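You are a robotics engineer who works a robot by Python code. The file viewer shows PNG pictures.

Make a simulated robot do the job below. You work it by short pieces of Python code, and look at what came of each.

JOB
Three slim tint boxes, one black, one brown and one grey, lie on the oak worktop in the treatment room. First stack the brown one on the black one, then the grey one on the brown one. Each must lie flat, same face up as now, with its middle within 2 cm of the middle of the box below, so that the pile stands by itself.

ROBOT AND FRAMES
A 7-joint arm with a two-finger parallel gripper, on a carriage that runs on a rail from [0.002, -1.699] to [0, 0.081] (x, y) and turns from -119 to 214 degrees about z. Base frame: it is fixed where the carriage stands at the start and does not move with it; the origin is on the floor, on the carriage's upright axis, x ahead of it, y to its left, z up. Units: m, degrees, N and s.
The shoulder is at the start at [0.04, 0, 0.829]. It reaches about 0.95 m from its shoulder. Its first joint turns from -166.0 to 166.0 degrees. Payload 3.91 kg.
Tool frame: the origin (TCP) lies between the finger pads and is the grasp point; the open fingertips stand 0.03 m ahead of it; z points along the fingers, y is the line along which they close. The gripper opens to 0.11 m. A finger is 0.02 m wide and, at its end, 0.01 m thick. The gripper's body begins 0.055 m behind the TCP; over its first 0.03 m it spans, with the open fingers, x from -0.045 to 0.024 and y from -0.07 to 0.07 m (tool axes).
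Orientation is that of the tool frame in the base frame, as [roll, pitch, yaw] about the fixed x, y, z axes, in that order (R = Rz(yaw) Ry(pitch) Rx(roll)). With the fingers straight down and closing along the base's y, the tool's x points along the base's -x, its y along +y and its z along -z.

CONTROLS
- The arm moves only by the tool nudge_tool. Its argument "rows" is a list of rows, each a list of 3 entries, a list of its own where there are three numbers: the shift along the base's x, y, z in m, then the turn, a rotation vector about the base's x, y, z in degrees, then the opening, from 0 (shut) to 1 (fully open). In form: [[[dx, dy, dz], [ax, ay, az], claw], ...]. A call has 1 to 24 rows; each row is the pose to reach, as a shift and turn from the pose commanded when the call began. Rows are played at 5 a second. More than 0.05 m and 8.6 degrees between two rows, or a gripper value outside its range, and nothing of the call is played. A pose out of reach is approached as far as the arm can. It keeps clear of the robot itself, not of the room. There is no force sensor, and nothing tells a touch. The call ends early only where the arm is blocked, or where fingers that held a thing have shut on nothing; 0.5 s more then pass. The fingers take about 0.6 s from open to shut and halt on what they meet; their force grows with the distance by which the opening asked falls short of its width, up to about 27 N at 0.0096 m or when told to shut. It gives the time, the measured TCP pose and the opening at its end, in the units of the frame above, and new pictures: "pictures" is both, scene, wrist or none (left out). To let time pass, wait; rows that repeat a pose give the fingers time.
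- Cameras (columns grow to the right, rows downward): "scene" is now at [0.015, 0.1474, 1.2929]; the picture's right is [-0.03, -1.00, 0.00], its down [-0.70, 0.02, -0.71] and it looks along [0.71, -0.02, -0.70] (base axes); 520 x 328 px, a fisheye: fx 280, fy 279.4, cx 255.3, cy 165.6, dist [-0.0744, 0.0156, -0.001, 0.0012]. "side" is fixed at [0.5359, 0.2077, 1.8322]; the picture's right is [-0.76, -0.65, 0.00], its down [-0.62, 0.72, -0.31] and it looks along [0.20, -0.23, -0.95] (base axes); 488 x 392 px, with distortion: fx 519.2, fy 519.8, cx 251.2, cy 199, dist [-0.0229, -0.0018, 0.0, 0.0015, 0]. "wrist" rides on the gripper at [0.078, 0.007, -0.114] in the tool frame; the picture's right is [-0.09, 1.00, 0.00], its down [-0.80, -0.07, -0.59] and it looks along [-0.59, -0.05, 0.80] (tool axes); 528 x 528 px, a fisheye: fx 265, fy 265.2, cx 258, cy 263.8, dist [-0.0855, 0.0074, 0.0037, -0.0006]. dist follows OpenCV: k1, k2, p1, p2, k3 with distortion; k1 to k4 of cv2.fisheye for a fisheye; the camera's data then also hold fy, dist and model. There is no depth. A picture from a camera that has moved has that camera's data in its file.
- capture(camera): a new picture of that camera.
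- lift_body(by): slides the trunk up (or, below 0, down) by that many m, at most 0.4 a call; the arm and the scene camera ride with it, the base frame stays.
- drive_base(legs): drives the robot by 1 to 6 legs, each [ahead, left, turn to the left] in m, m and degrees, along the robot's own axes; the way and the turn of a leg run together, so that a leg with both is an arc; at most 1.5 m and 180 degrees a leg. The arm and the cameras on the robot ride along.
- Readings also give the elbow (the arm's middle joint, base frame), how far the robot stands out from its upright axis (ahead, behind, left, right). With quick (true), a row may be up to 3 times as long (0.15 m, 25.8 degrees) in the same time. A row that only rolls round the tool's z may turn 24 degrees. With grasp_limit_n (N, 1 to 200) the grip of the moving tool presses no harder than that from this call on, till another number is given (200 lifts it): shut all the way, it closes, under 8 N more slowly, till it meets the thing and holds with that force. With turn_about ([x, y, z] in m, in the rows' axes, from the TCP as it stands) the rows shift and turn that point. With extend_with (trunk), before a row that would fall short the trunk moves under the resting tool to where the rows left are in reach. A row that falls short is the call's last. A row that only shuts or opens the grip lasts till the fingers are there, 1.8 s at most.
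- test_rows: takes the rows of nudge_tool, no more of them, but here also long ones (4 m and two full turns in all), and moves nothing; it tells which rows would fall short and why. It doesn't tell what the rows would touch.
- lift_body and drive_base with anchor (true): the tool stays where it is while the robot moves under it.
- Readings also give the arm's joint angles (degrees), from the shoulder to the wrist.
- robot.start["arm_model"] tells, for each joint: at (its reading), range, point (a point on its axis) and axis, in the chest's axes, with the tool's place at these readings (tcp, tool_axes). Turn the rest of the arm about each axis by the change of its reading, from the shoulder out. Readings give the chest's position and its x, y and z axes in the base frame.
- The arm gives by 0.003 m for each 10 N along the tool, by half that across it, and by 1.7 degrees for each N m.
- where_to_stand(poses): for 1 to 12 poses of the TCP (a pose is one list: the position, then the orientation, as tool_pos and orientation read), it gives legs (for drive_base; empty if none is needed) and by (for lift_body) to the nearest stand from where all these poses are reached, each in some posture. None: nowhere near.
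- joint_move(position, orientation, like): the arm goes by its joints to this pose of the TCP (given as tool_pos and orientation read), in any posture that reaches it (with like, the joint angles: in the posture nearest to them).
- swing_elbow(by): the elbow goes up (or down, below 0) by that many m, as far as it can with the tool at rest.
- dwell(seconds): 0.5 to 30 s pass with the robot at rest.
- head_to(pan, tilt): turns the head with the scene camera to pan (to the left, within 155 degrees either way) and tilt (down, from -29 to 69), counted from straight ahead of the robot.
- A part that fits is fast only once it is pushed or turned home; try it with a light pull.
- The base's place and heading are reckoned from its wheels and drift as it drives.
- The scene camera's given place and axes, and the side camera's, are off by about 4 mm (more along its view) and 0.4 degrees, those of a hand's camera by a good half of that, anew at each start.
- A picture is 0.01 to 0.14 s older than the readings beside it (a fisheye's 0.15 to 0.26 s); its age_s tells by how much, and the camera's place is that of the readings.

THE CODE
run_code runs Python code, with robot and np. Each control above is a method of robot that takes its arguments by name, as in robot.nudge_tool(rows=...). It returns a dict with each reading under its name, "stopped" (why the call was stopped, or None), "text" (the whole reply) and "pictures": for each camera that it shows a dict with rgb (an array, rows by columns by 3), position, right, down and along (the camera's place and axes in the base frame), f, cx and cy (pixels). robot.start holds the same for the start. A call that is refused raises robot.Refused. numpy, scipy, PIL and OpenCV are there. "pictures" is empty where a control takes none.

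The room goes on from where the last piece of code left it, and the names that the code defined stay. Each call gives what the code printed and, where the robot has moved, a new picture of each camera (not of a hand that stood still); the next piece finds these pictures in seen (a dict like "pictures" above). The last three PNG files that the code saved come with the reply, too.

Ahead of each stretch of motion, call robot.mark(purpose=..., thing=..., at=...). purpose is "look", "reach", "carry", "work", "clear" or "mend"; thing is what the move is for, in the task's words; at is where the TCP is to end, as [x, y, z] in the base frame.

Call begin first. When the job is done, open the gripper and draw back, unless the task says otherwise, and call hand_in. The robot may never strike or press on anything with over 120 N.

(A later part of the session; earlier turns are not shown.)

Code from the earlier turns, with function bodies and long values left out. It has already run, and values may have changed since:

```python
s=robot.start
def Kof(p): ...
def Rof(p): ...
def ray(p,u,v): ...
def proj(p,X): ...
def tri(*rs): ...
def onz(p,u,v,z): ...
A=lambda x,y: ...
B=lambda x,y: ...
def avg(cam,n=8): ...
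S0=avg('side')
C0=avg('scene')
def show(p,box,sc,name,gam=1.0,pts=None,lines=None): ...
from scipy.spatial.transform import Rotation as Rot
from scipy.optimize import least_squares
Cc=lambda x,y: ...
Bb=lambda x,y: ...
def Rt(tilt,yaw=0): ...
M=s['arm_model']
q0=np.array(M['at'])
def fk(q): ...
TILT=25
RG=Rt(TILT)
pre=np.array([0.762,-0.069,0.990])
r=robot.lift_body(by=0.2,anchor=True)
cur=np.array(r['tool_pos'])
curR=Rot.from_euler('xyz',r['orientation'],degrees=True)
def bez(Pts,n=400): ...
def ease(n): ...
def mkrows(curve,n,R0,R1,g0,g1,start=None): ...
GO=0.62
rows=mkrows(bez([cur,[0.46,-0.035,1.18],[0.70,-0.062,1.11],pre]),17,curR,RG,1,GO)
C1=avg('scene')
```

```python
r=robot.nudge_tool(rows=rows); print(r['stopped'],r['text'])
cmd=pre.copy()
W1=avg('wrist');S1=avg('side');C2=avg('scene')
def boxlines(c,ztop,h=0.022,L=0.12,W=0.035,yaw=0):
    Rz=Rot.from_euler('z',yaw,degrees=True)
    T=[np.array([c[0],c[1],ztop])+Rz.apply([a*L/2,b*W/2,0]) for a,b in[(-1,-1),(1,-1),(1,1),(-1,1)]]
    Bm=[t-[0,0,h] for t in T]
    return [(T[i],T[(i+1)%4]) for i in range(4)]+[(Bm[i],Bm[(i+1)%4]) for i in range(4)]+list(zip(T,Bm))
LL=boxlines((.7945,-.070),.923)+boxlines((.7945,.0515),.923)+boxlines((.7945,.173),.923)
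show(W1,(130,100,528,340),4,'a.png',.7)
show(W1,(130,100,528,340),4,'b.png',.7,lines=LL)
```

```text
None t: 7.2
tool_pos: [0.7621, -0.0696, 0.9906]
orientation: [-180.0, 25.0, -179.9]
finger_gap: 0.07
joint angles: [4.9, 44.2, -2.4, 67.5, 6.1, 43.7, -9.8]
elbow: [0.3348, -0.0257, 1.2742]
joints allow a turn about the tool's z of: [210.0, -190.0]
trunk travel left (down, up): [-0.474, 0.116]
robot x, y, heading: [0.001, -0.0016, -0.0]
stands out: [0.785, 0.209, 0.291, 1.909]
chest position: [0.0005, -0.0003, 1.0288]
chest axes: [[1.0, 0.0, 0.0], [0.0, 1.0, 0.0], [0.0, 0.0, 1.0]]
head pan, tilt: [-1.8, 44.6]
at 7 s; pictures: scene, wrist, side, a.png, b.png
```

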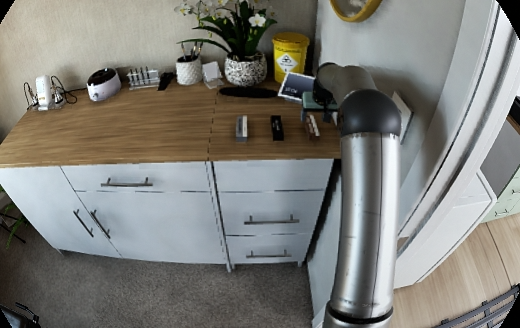

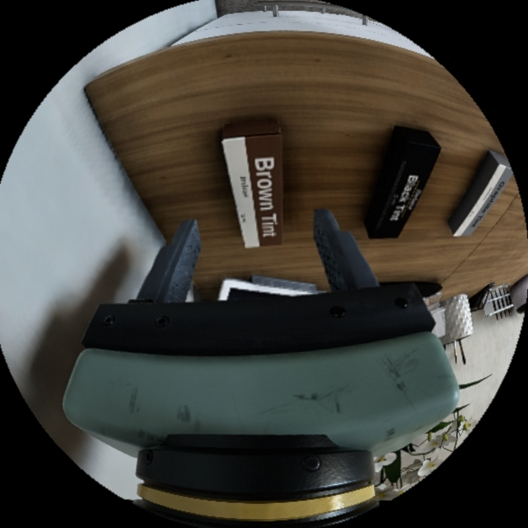

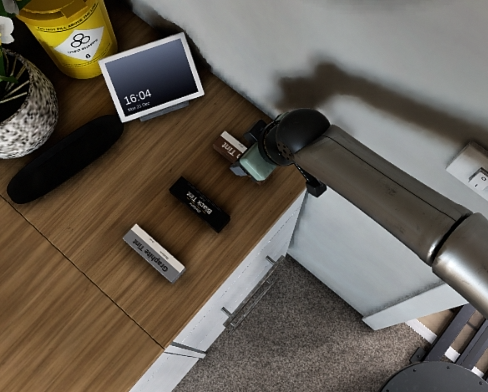

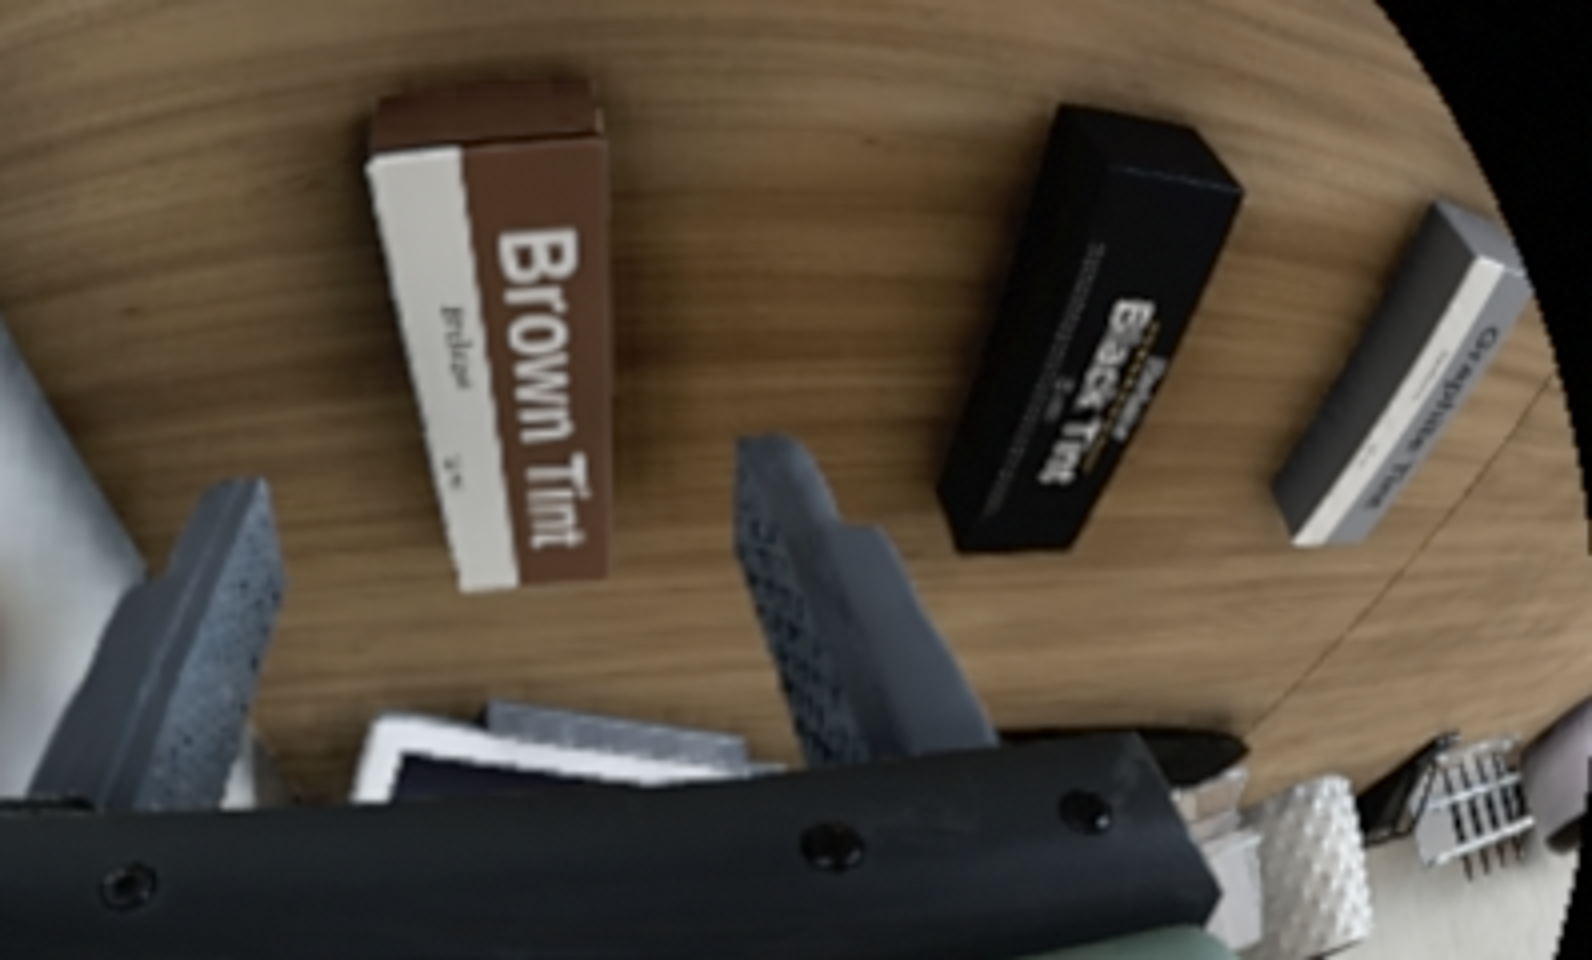

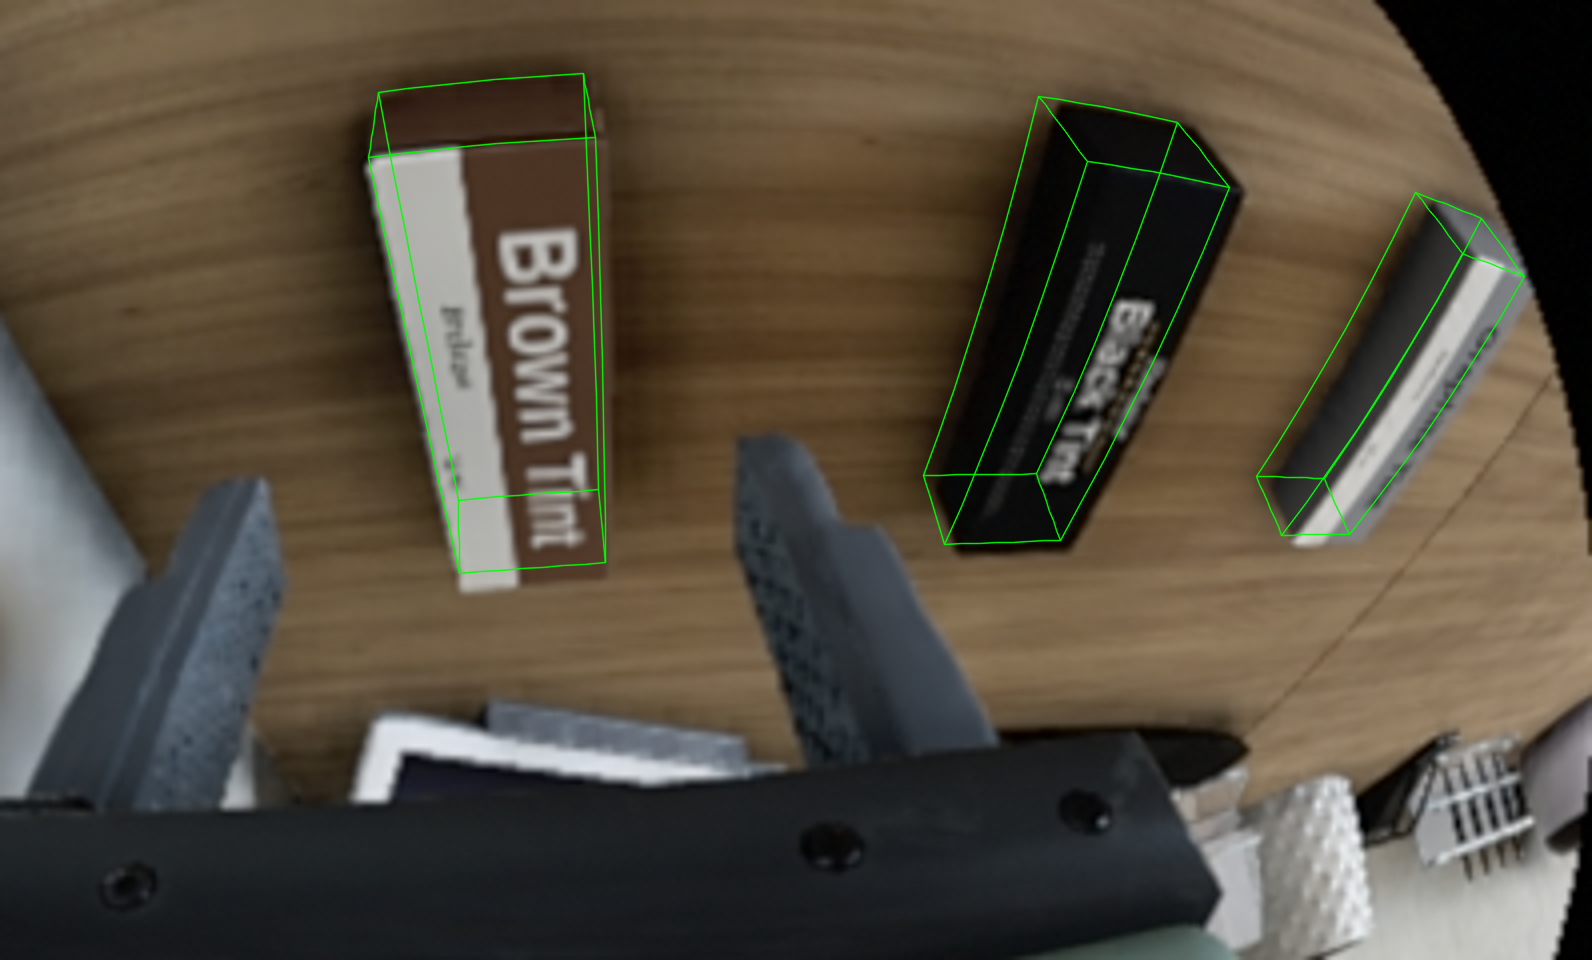

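```python
Wc=lambda x,y:(130+x/4-.5,100+y/4-.5)
Sc=lambda x,y:(110+x/7-.5,120+y/7-.5)
# (box, a(near -1/far +1), b(right -1/left +1), top?)
obs=[]
for k,uv in {(0,-1,-1,1):(368,163),(0,-1,1,1):(606,140),(0,1,-1,1):(462,592),(0,1,1,1):(606,577),(0,-1,-1,0):(380,98),(0,-1,1,0):(592,80),
 (1,-1,-1,1):(1108,167),(1,-1,1,1):(1242,192),(1,1,-1,1):(958,551),(1,1,1,1):(1071,548),(1,-1,-1,0):(1060,104),(1,-1,1,0):(1193,127),(1,1,-1,0):(938,488),
 (2,-1,-1,1):(1480,257),(2,1,-1,1):(1293,545),(2,1,1,1):(1362,541),(2,-1,-1,0):(1436,201),(2,1,-1,0):(1273,488)}.items(): obs.append((0,k,Wc(*uv)))
for k,uv in {(0,1,-1,1):(803,73),(0,-1,-1,1):(1143,347),(0,1,1,1):(722,168),(1,1,-1,1):(502,394),(1,1,1,1):(416,486),(2,1,-1,1):(184,724),(2,1,1,1):(88,826),(2,-1,-1,1):(527,1031),(2,-1,1,1):(432,1135),(1,-1,1,0):(760,790)}.items(): obs.append((1,k,Sc(*uv)))
for k,uv in {(2,1,1,1):(172,124),(2,1,-1,1):(314,122),(2,-1,-1,1):(311,326),(2,-1,-1,0):(310,402),(2,-1,1,0):(165,402),(1,1,1,1):(627,128),(1,1,-1,1):(760,128),(1,-1,-1,0):(814,392),(1,-1,1,0):(668,394),(0,1,-1,1):(1193,132),(0,-1,-1,1):(1303,335),(0,-1,-1,0):(1291,404),(0,-1,1,0):(1162,404)}.items(): obs.append((2,k,Bb(*uv)))
cams=[W1,S0,C0]
def pert(p,d):
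    q=dict(p);R=Rof(p);q['position']=p['position']+R.T@d[:3]
    Rn=Rot.from_rotvec(d[3:]).as_matrix()@R;q['right'],q['down'],q['along']=Rn;return q
def corner(x,k):
    i,a,b,t=k;cx,cy,yw=x[4+3*i:7+3*i]
    return np.array([cx,cy,x[0]+t*x[3]])+Rot.from_euler('z',yw).apply([a*x[1]/2,b*x[2]/2,0])
sig=np.r_[[.0015,.0015,.0025,.003,.003,.003],[.003,.003,.005,.005,.005,.005],[.003,.003,.005,.005,.005,.005]]
def res(x):
    cs=[pert(c,x[13+6*i:19+6*i]) for i,c in enumerate(cams)]
    return np.r_[np.concatenate([(proj(cs[c],corner(x,k))[0]-uv)/(.6 if c==0 else .4) for c,k,uv in obs]),x[13:]/sig]
x0=np.r_[.901,.12,.035,.022,.794,-.07,0,.794,.051,0,.794,.173,0,np.zeros(18)]
f=least_squares(res,x0,x_scale=.001);sd=np.sqrt(np.diag(np.linalg.inv(f.jac.T@f.jac)))
print(f.x[:13]);print(sd[:13]);print(f.x[13:].reshape(3,6),np.sqrt(np.mean(f.fun**2)))
Wp=pert(W1,f.x[13:19]);tp=np.array(r['tool_pos'])
for uv in[(263,478),(738,438)]:
    for c in (W1,Wp):
        o,d=ray(c,*Wc(*uv));o=RG.inv().apply(o-tp);d=RG.inv().apply(d);print(uv,o+d*(.03-o[2])/d[2])
```

```text
[ 0.9077  0.1205  0.0345  0.0204  0.7917 -0.0691 -0.0027  0.7911  0.0522
  0.0085  0.7906  0.1737  0.0027]
[0.0022 0.0008 0.0003 0.0003 0.0026 0.0015 0.0039 0.0026 0.0015 0.0041
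 0.0026 0.0018 0.0048]
[[-0.0003 -0.0006 -0.0001  0.     -0.0008 -0.0018]
 [ 0.0006 -0.     -0.0028 -0.0009 -0.0029  0.0021]
 [-0.0011 -0.0022  0.0018 -0.0014  0.0022  0.0004]] 0.7565451020515964
(263, 478) [ 0.0082 -0.0383  0.03  ]
(263, 478) [ 0.009  -0.0383  0.03  ]
(738, 438) [0.0088 0.035  0.03  ]
(738, 438) [0.0094 0.0349 0.03  ]
at 7 s; pictures: none, as the robot has not moved
```

```python
FIT=f.x.copy()
gb=np.array([0.7825,-0.0687,0.943])
robot.mark(purpose="reach",thing="brown tint box",at=gb.tolist())
rows=mkrows(bez([cmd,gb]),5,RG,RG,GO,GO)
rows.append([rows[-1][0],[0,0,0],0.0])
r=robot.nudge_tool(rows=rows,grasp_limit_n=12); print(r['stopped'],r['text'])
cmd=gb.copy()
W2=avg('wrist')
LL=boxlines(FIT[4:6],.928,h=.0204)+boxlines(FIT[7:9],.928,h=.0204)
show(W2,(130,100,528,340),4,'a.png',.7,lines=LL)
```

```text
None t: 11.1
tool_pos: [0.7819, -0.0683, 0.9418]
orientation: [-180.0, 25.0, -179.8]
finger_gap: 0.0344
joint angles: [4.9, 50.3, -2.1, 64.1, 6.2, 41.0, -9.8]
elbow: [0.3548, -0.0292, 1.2419]
joints allow a turn about the tool's z of: [210.0, -190.0]
trunk travel left (down, up): [-0.474, 0.116]
robot x, y, heading: [0.001, -0.0016, -0.0]
stands out: [0.804, 0.209, 0.291, 1.909]
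chest position: [0.0005, -0.0003, 1.0288]
chest axes: [[1.0, 0.0, 0.0], [0.0, 1.0, 0.0], [0.0, 0.0, 1.0]]
head pan, tilt: [-1.8, 44.6]
at 11 s; pictures: scene, wrist, side, a.png
```

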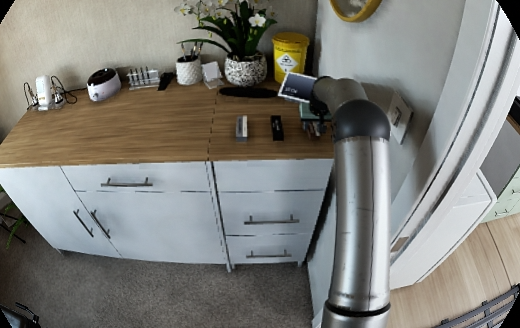

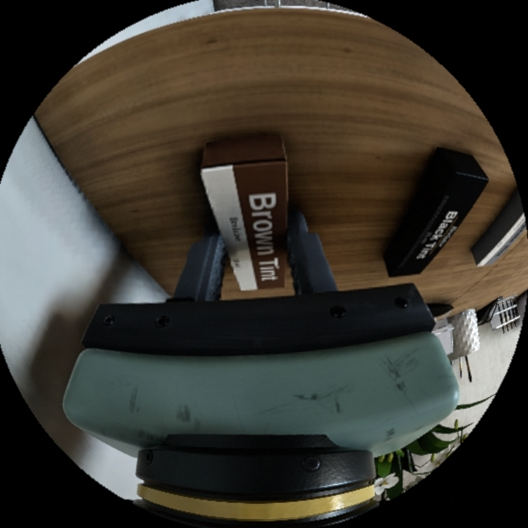

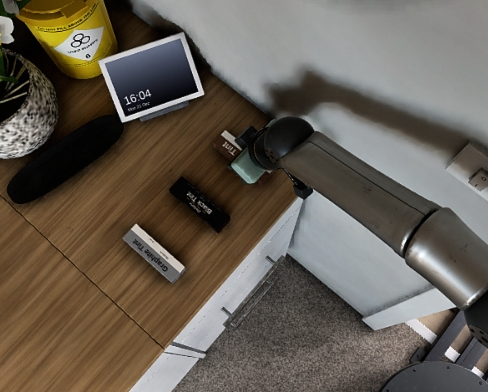

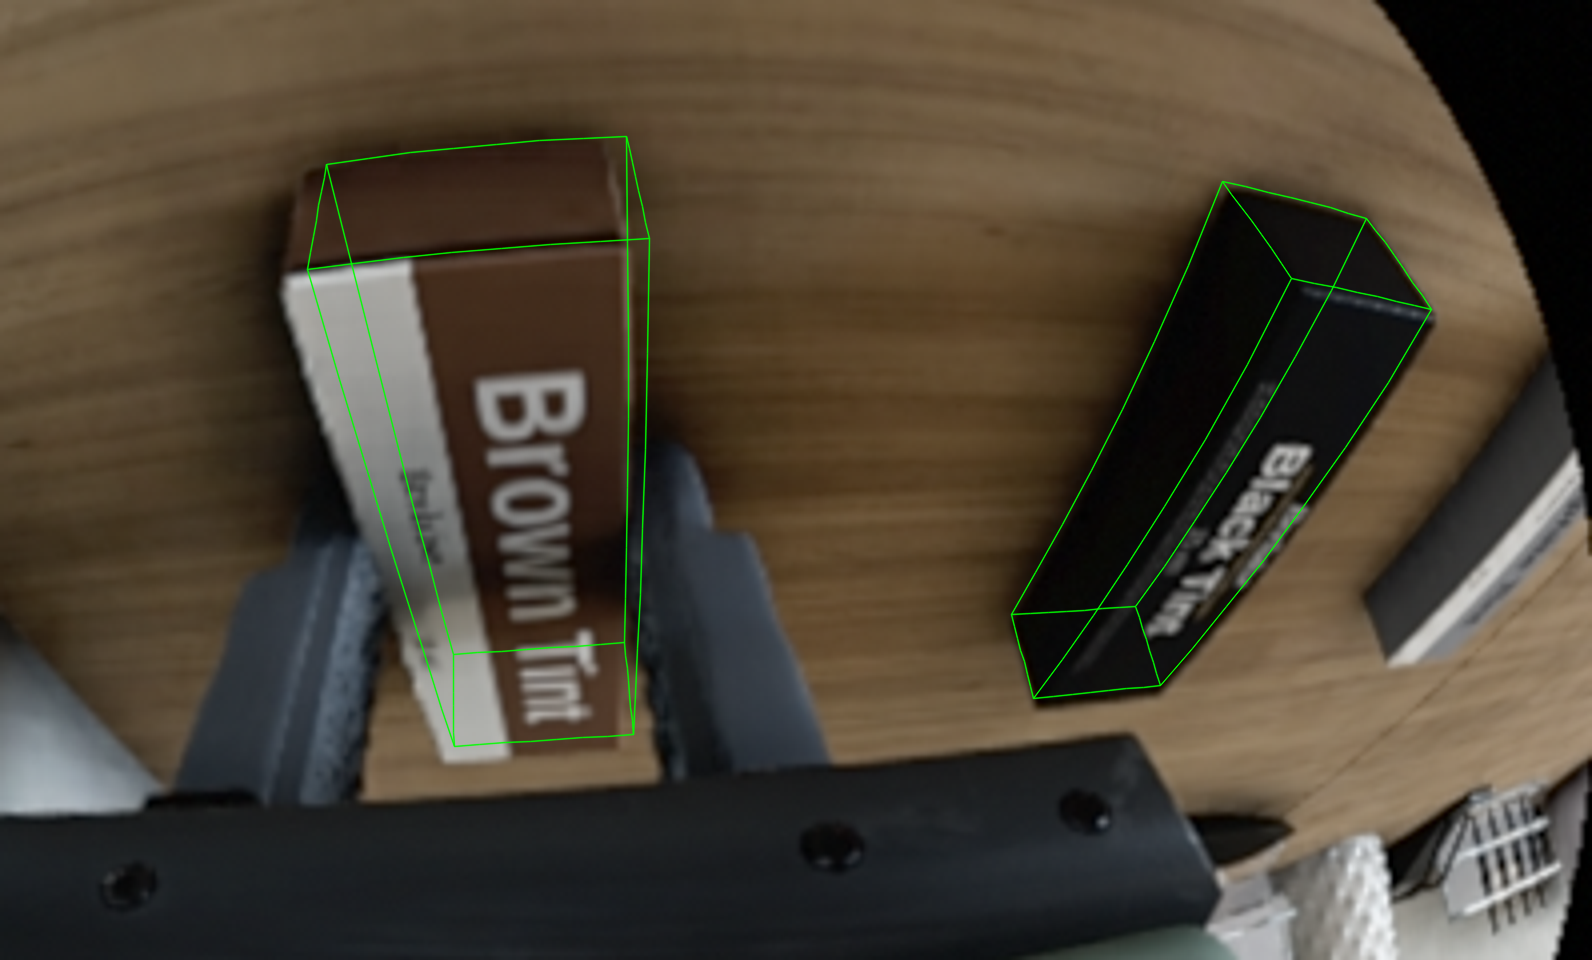

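```python
pb=np.array([0.782,0.0545,0.9635])
robot.mark(purpose="carry",thing="brown tint box",at=pb.tolist())
ab=pb+[0,0,0.012]
rows=mkrows(bez([cmd,cmd+[0,0,.06],ab+[0,-.02,.04],ab]),9,RG,RG,0,0)
r=robot.nudge_tool(rows=rows); print(r['stopped'],r['text'])
cmd=ab.copy()
W3=avg('wrist');S3=avg('side');C3=avg('scene')
show(W3,(160,100,360,320),6,'a.png',.55)
show(S3,(110,120,290,295),6,'b.png',.6)
show(C3,(230,90,330,160),12,'c.png',.6)
```

```text
None t: 13.4
tool_pos: [0.7827, 0.0529, 0.9751]
orientation: [-180.0, 25.0, -179.8]
finger_gap: 0.0342
joint angles: [-7.5, 48.4, -5.5, 62.4, 3.0, 44.6, 2.9]
elbow: [0.3468, 0.035, 1.2534]
joints allow a turn about the tool's z of: [190.0, -200.0]
trunk travel left (down, up): [-0.474, 0.116]
robot x, y, heading: [0.001, -0.0016, -0.0]
stands out: [0.805, 0.209, 0.291, 1.909]
chest position: [0.0005, -0.0003, 1.0288]
chest axes: [[1.0, 0.0, 0.0], [0.0, 1.0, 0.0], [0.0, 0.0, 1.0]]
head pan, tilt: [-1.8, 44.6]
at 13 s; pictures: scene, wrist, side, a.png, b.png, c.png
```

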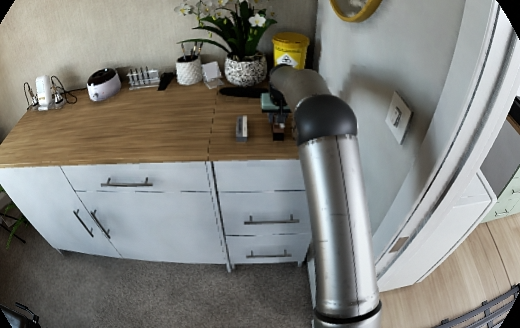

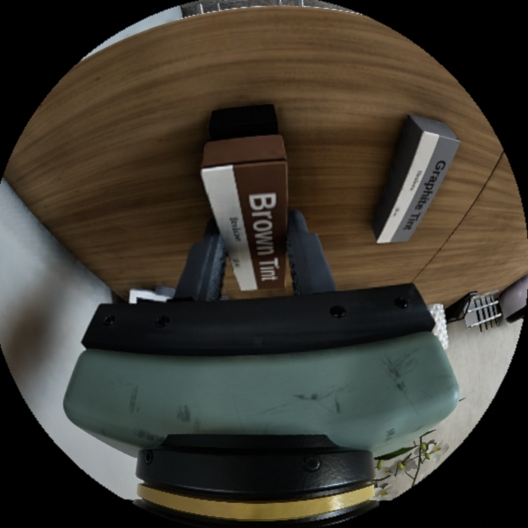

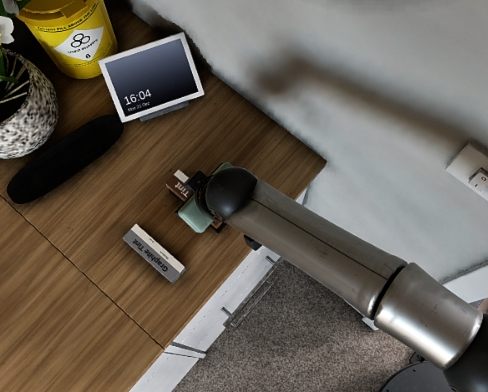

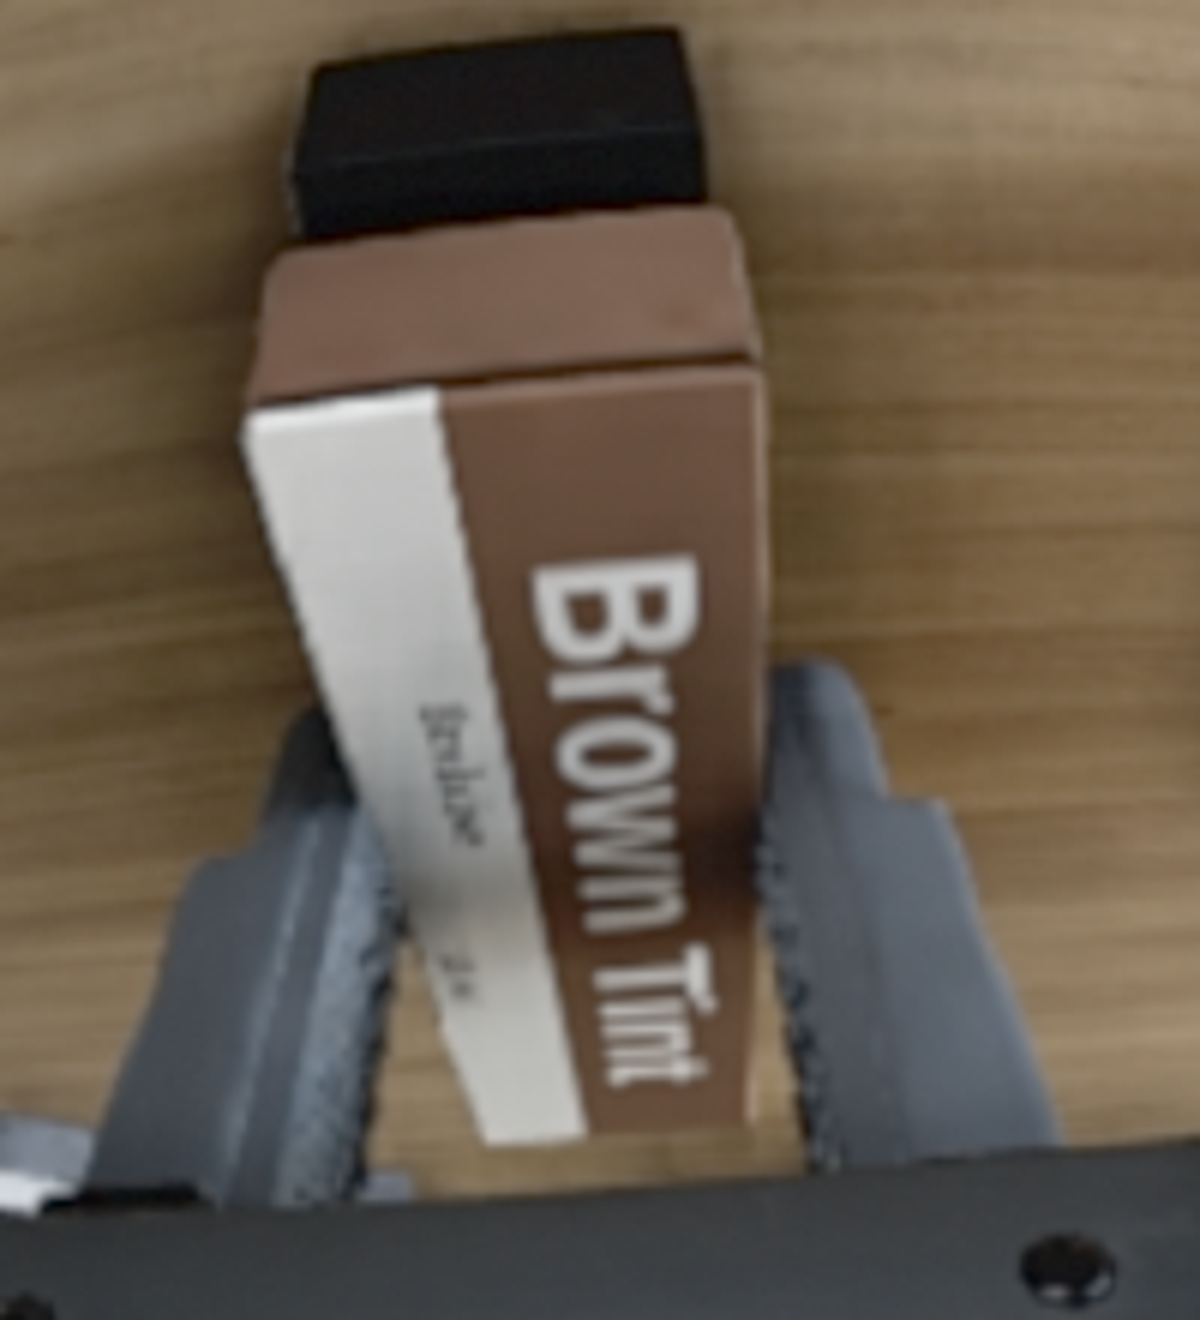

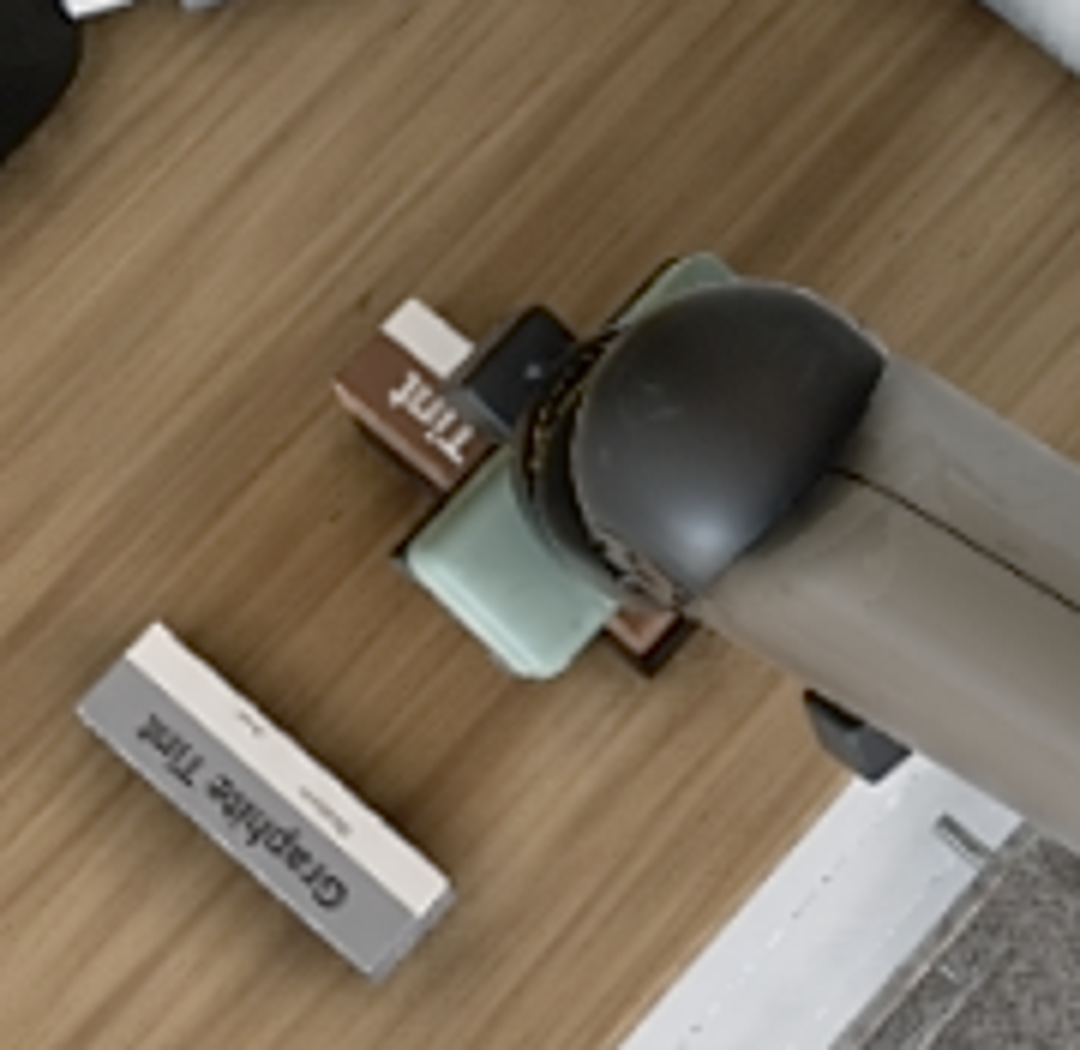

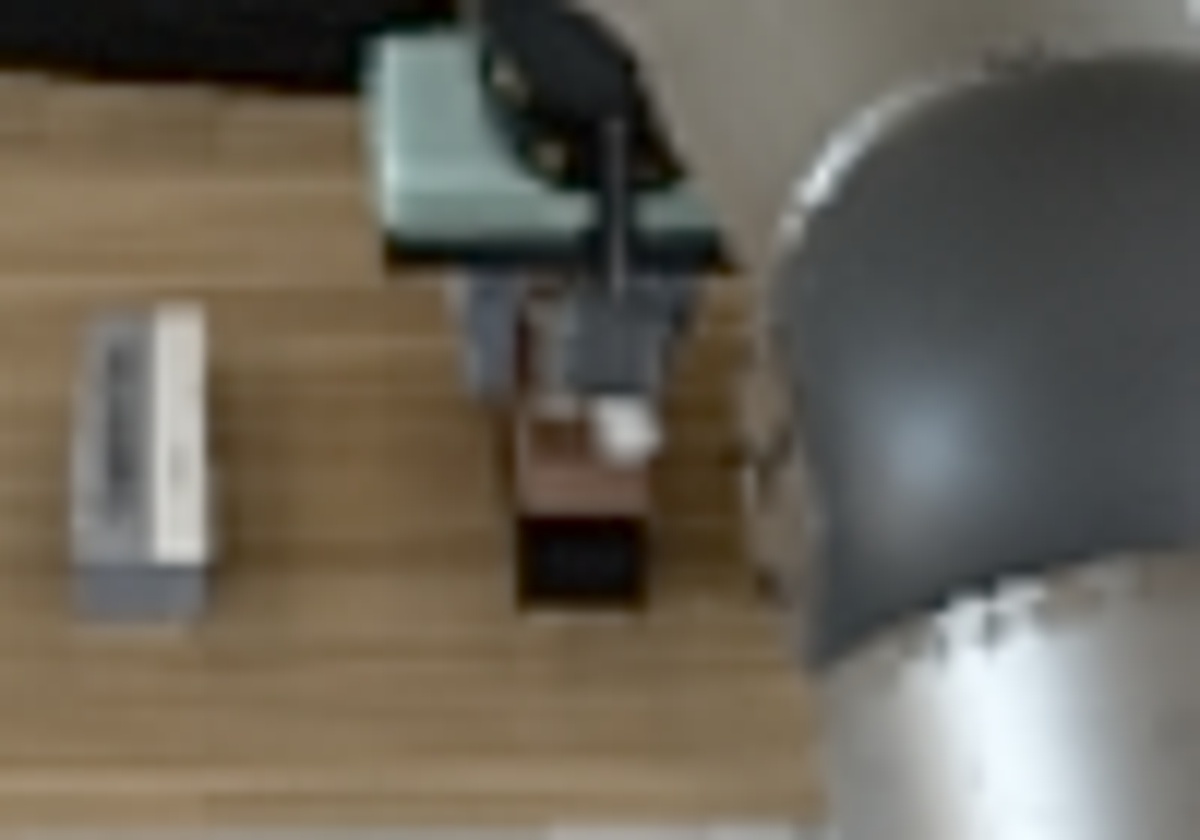

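```python
Wd=lambda x,y:(160+x/6-.5,100+y/6-.5)
def edge(p,a,b,W=0.035):
    from scipy.optimize import brentq
    z=brentq(lambda z:np.linalg.norm(onz(p,*a,z)-onz(p,*b,z))-W,0.85,p['position'][2]-.01)
    return (onz(p,*a,z)+onz(p,*b,z))/2,onz(p,*b,z)-onz(p,*a,z)
print('black near bottom',edge(W3,Wd(312,67),Wd(682,28)))
print('black near top',edge(W3,Wd(293,172),Wd(703,130)))
print('brown near top',edge(W3,Wd(245,420),Wd(768,372)))
print('brown far top',edge(W3,Wd(486,1146),Wd(752,1126)))
for nm,a,b,z in[('bl b',(312,67),(682,28),.908),('bl t',(293,172),(703,130),.9285),('br t',(245,420),(768,372),.9618),('br ft',(486,1146),(752,1126),.9618)]:
    print(nm,onz(W3,*Wd(*a),z),onz(W3,*Wd(*b),z))
LL=boxlines(FIT[7:9],.9283,h=.0205)+boxlines(FIT[10:12],.9283,h=.0205)+boxlines(FIT[7:9],.9616,h=.0205)
show(W3,(170,90,490,310),5,'a.png',.6,lines=LL)
```

```text
black near bottom (array([0.7311, 0.0512, 0.9078]), array([-0.0001,  0.035 ,  0.    ]))
black near top (array([0.7325, 0.0513, 0.9268]), array([-0.   ,  0.035,  0.   ]))
brown near top (array([0.7308, 0.0523, 0.9638]), array([0.0002, 0.035 , 0.    ]))
brown far top (array([0.8548, 0.0522, 0.9635]), array([-0.0008,  0.035 ,  0.    ]))
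bl b [0.7311 0.0337 0.908 ] [0.731  0.0687 0.908 ]
bl t [0.7316 0.0342 0.9285] [0.7315 0.0687 0.9285]
br t [0.7324 0.0342 0.9618] [0.7326 0.07   0.9618]
br ft [0.8592 0.0342 0.9618] [0.8584 0.0699 0.9618]
at 13 s; pictures: a.png
```

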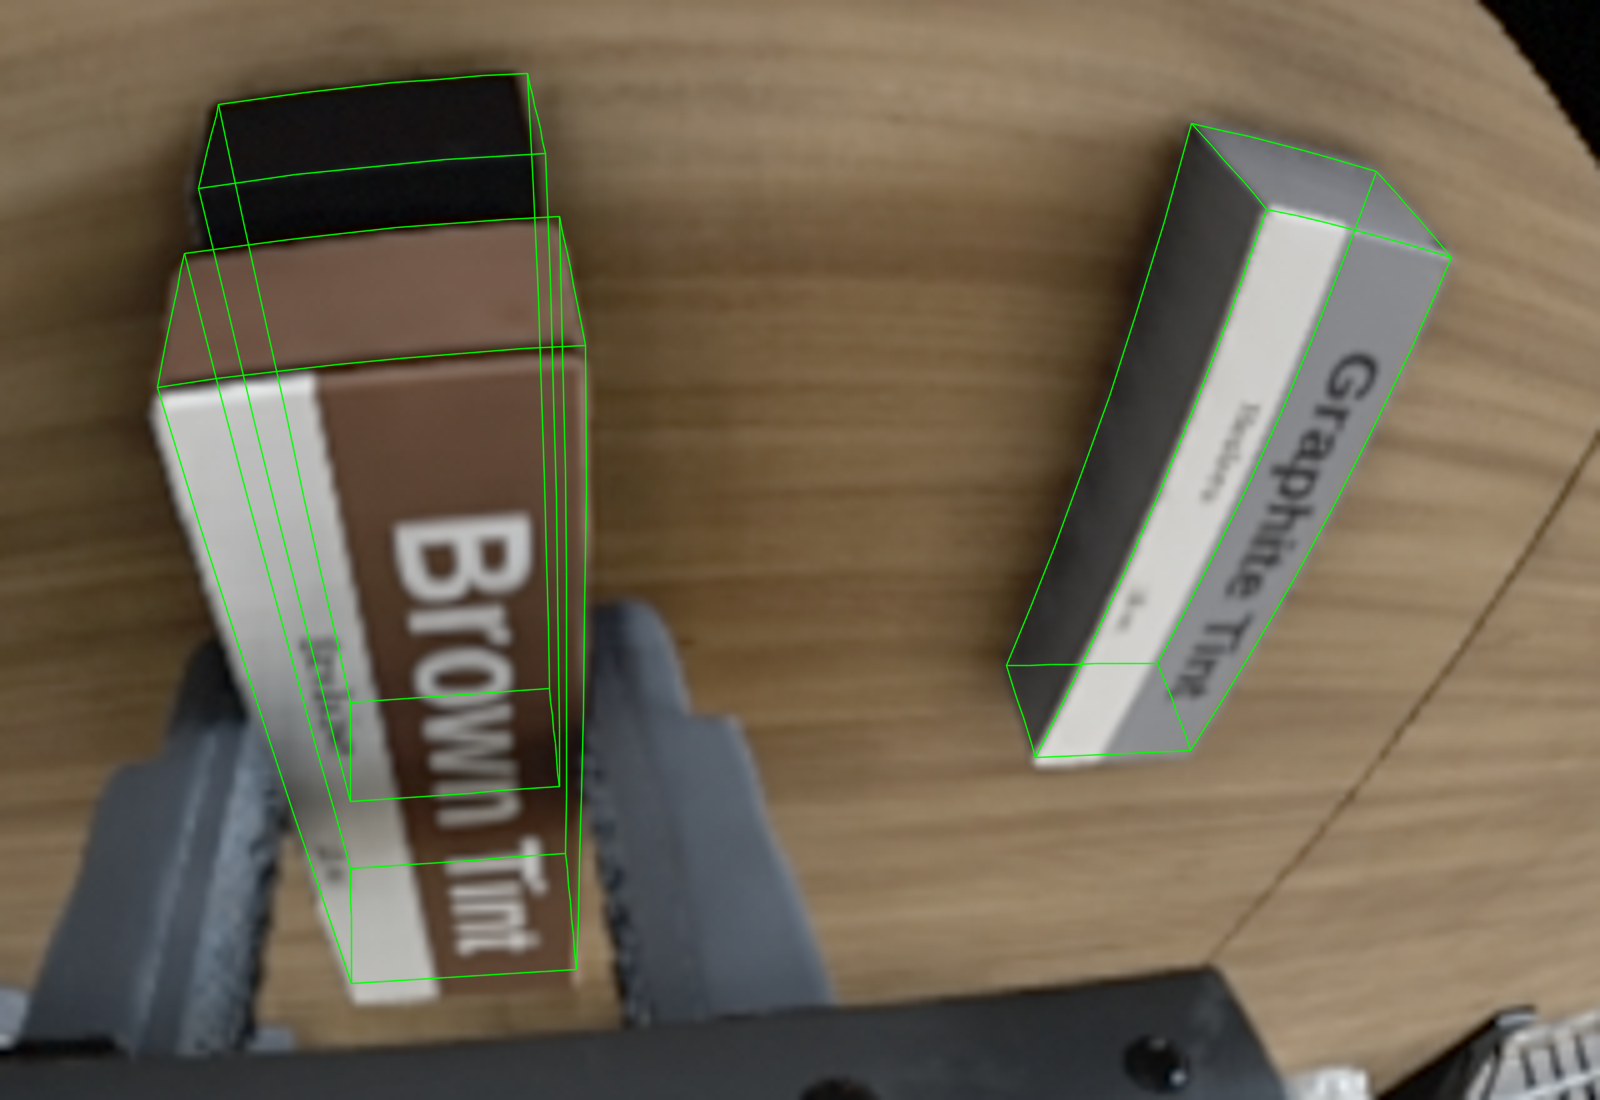

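```python
pb=np.array([0.7815,0.0538,0.963])
robot.mark(purpose="carry",thing="brown tint box",at=pb.tolist())
r=robot.nudge_tool(rows=mkrows(bez([cmd,pb]),3,RG,RG,0,0)); print(r['stopped'],r['tool_pos'],r['finger_gap'])
cmd=pb.copy()
if r['stopped'] is None:
    robot.mark(purpose="clear",thing="brown tint box",at=pb.tolist())
    r=robot.nudge_tool(rows=[[[0,0,0],[0,0,0],GO]]); print(r['stopped'],r['tool_pos'],r['finger_gap'])
W4=avg('wrist')
LL=boxlines(FIT[7:9],.9283,h=.0205)+boxlines(FIT[10:12],.9283,h=.0205)+boxlines(FIT[7:9],.9488,h=.0205)
show(W4,(170,90,490,310),5,'a.png',.6,lines=LL)
```

```text
None [0.7821, 0.0539, 0.9647] 0.0342
None [0.7818, 0.0534, 0.9628] 0.0679
at 15 s; pictures: scene, wrist, side, a.png
```

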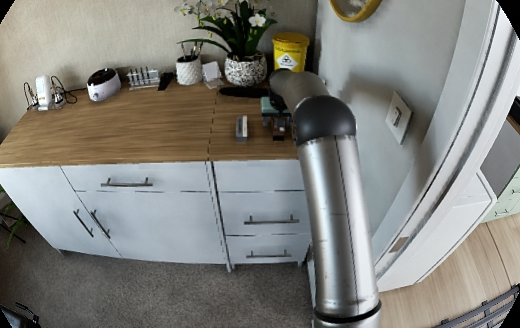

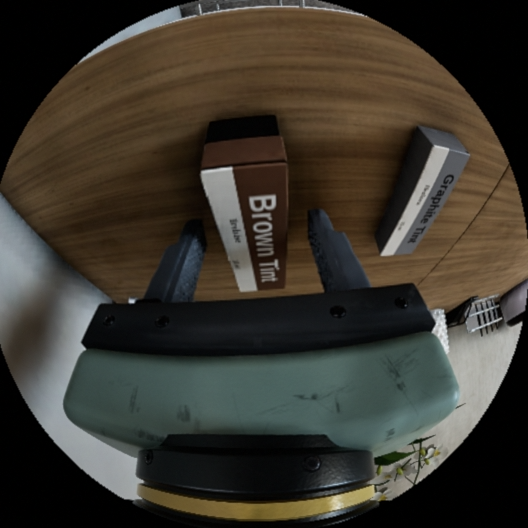

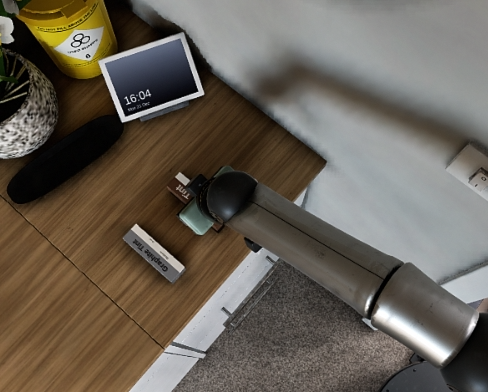

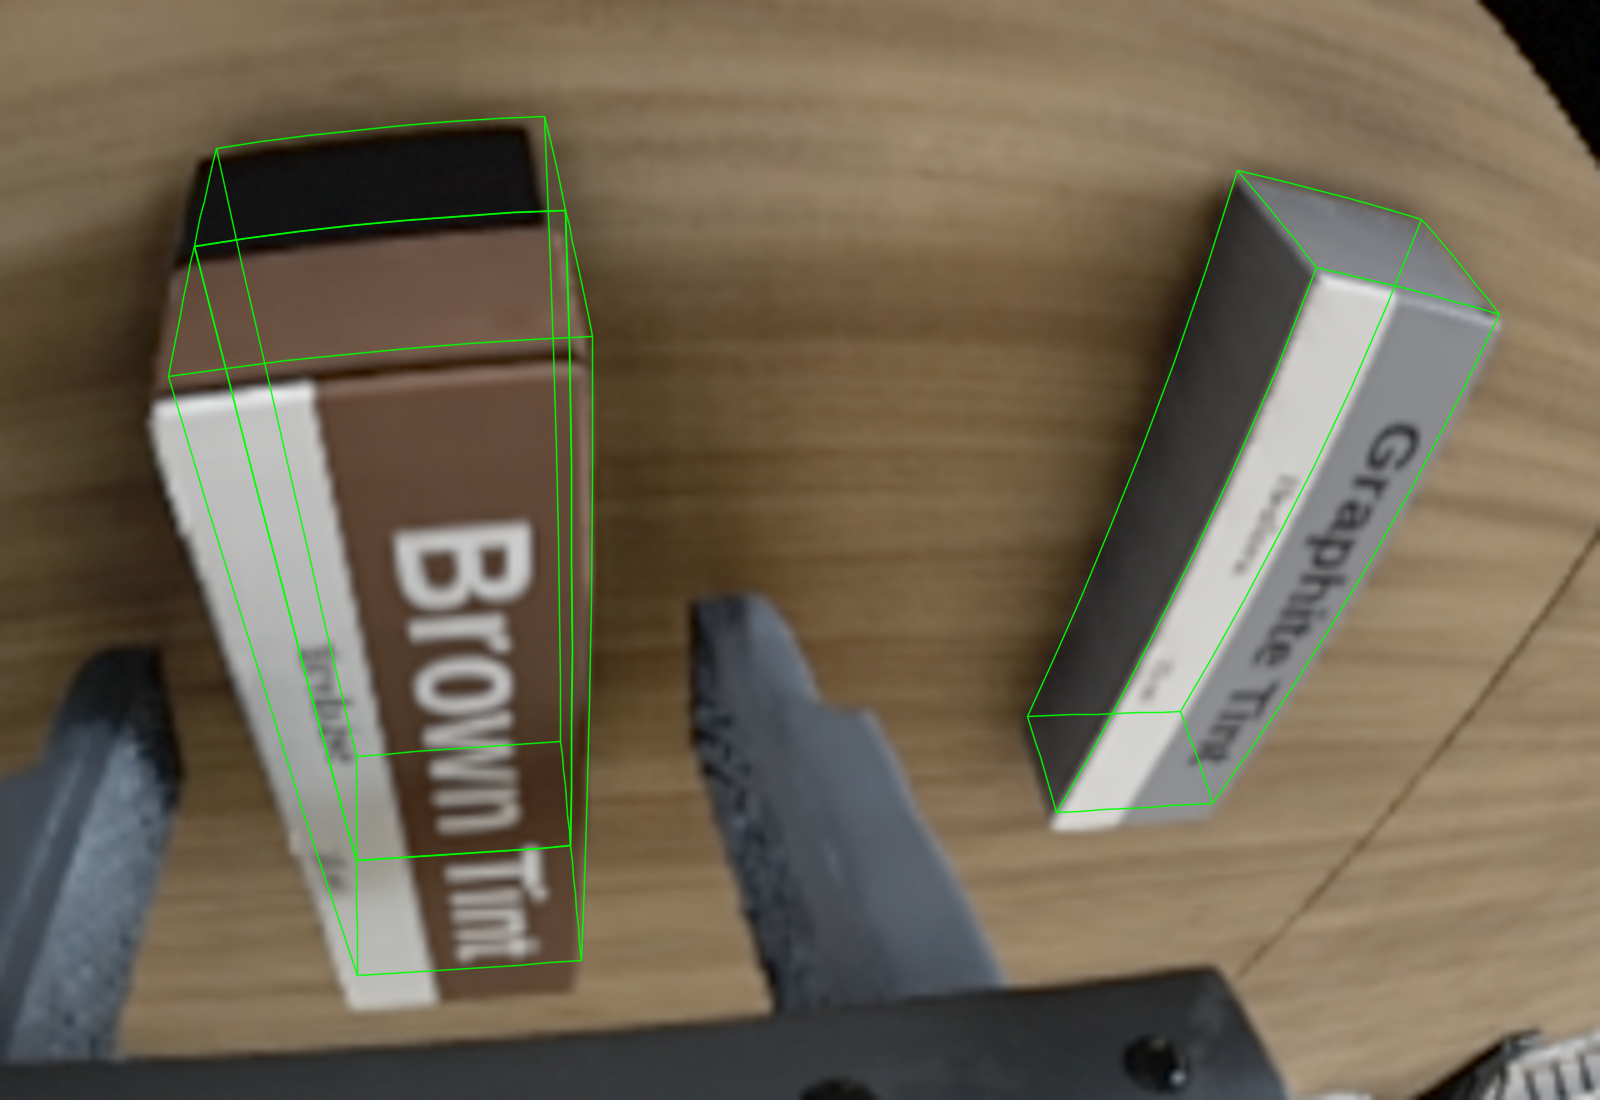

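```python
gg=np.array([0.7818,0.1752,0.943])
up=cmd+[0,0,.075];ov=gg+[0,0,.095]
cv=bez([cmd,up-[0,0,.015],up,ov,ov-[0,0,.015],gg])
rows=mkrows(cv,12,RG,RG,GO,GO)
pp=np.vstack([cmd,np.array([x[0] for x in rows])+cmd]);print(pp)
# clearance of the two fingertips to pile and grey box (y,z)
dense=np.vstack([np.linspace(pp[i],pp[i+1],10) for i in range(len(pp)-1)])
def clr(p):
    m=1
    for f0,f1 in[(p[1]-.05,p[1]-.034),(p[1]+.034,p[1]+.05)]:
        for y0,y1,zt in[(.036,.071,.951),(.158,.193,.930)]:
            m=min(m,np.hypot(max(y0-f1,f0-y1,0),max(p[2]-.0314-zt,0)))
    return m
c=min(map(clr,dense));t=robot.test_rows(rows=rows)['text'];print(c,t)
if c>0.009 and 'every row' in t:
    robot.mark(purpose="reach",thing="grey tint box",at=gg.tolist())
    r=robot.nudge_tool(rows=rows+[[rows[-1][0],[0,0,0],0.0]]); print(r['stopped'],r['text'])
    cmd=gg.copy()
    W5=avg('wrist')
    LL=boxlines(FIT[7:9],.9293,h=.021)+boxlines(FIT[10:12],.9293,h=.021)+boxlines(FIT[7:9],.9503,h=.021)
    show(W5,(0,90,360,340),4,'a.png',.6,lines=LL)
```

```text
[[0.7815 0.0538 0.963 ]
 [0.7815 0.0538 0.9675]
 [0.7815 0.0541 0.9798]
 [0.7815 0.0569 0.9983]
 [0.7815 0.0701 1.0171]
 [0.7816 0.0947 1.0266]
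 [0.7817 0.1228 1.0274]
 [0.7817 0.1496 1.0197]
 [0.7818 0.168  1.001 ]
 [0.7818 0.174  0.9785]
 [0.7818 0.1751 0.9598]
 [0.7818 0.1752 0.9475]
 [0.7818 0.1752 0.943 ]]
0.015395723795255034 every row is in reach
None t: 19.7
tool_pos: [0.7821, 0.175, 0.943]
orientation: [-180.0, 25.0, -179.8]
finger_gap: 0.0342
joint angles: [-18.7, 54.1, -7.9, 57.0, 0.0, 45.1, 15.2]
elbow: [0.3549, 0.1007, 1.2197]
joints allow a turn about the tool's z of: [180.0, -210.0]
trunk travel left (down, up): [-0.474, 0.116]
robot x, y, heading: [0.001, -0.0016, -0.0]
stands out: [0.804, 0.209, 0.291, 1.909]
chest position: [0.0005, -0.0003, 1.0288]
chest axes: [[1.0, 0.0, 0.0], [0.0, 1.0, 0.0], [0.0, 0.0, 1.0]]
head pan, tilt: [-1.8, 44.6]
at 20 s; pictures: scene, wrist, side, a.png
```

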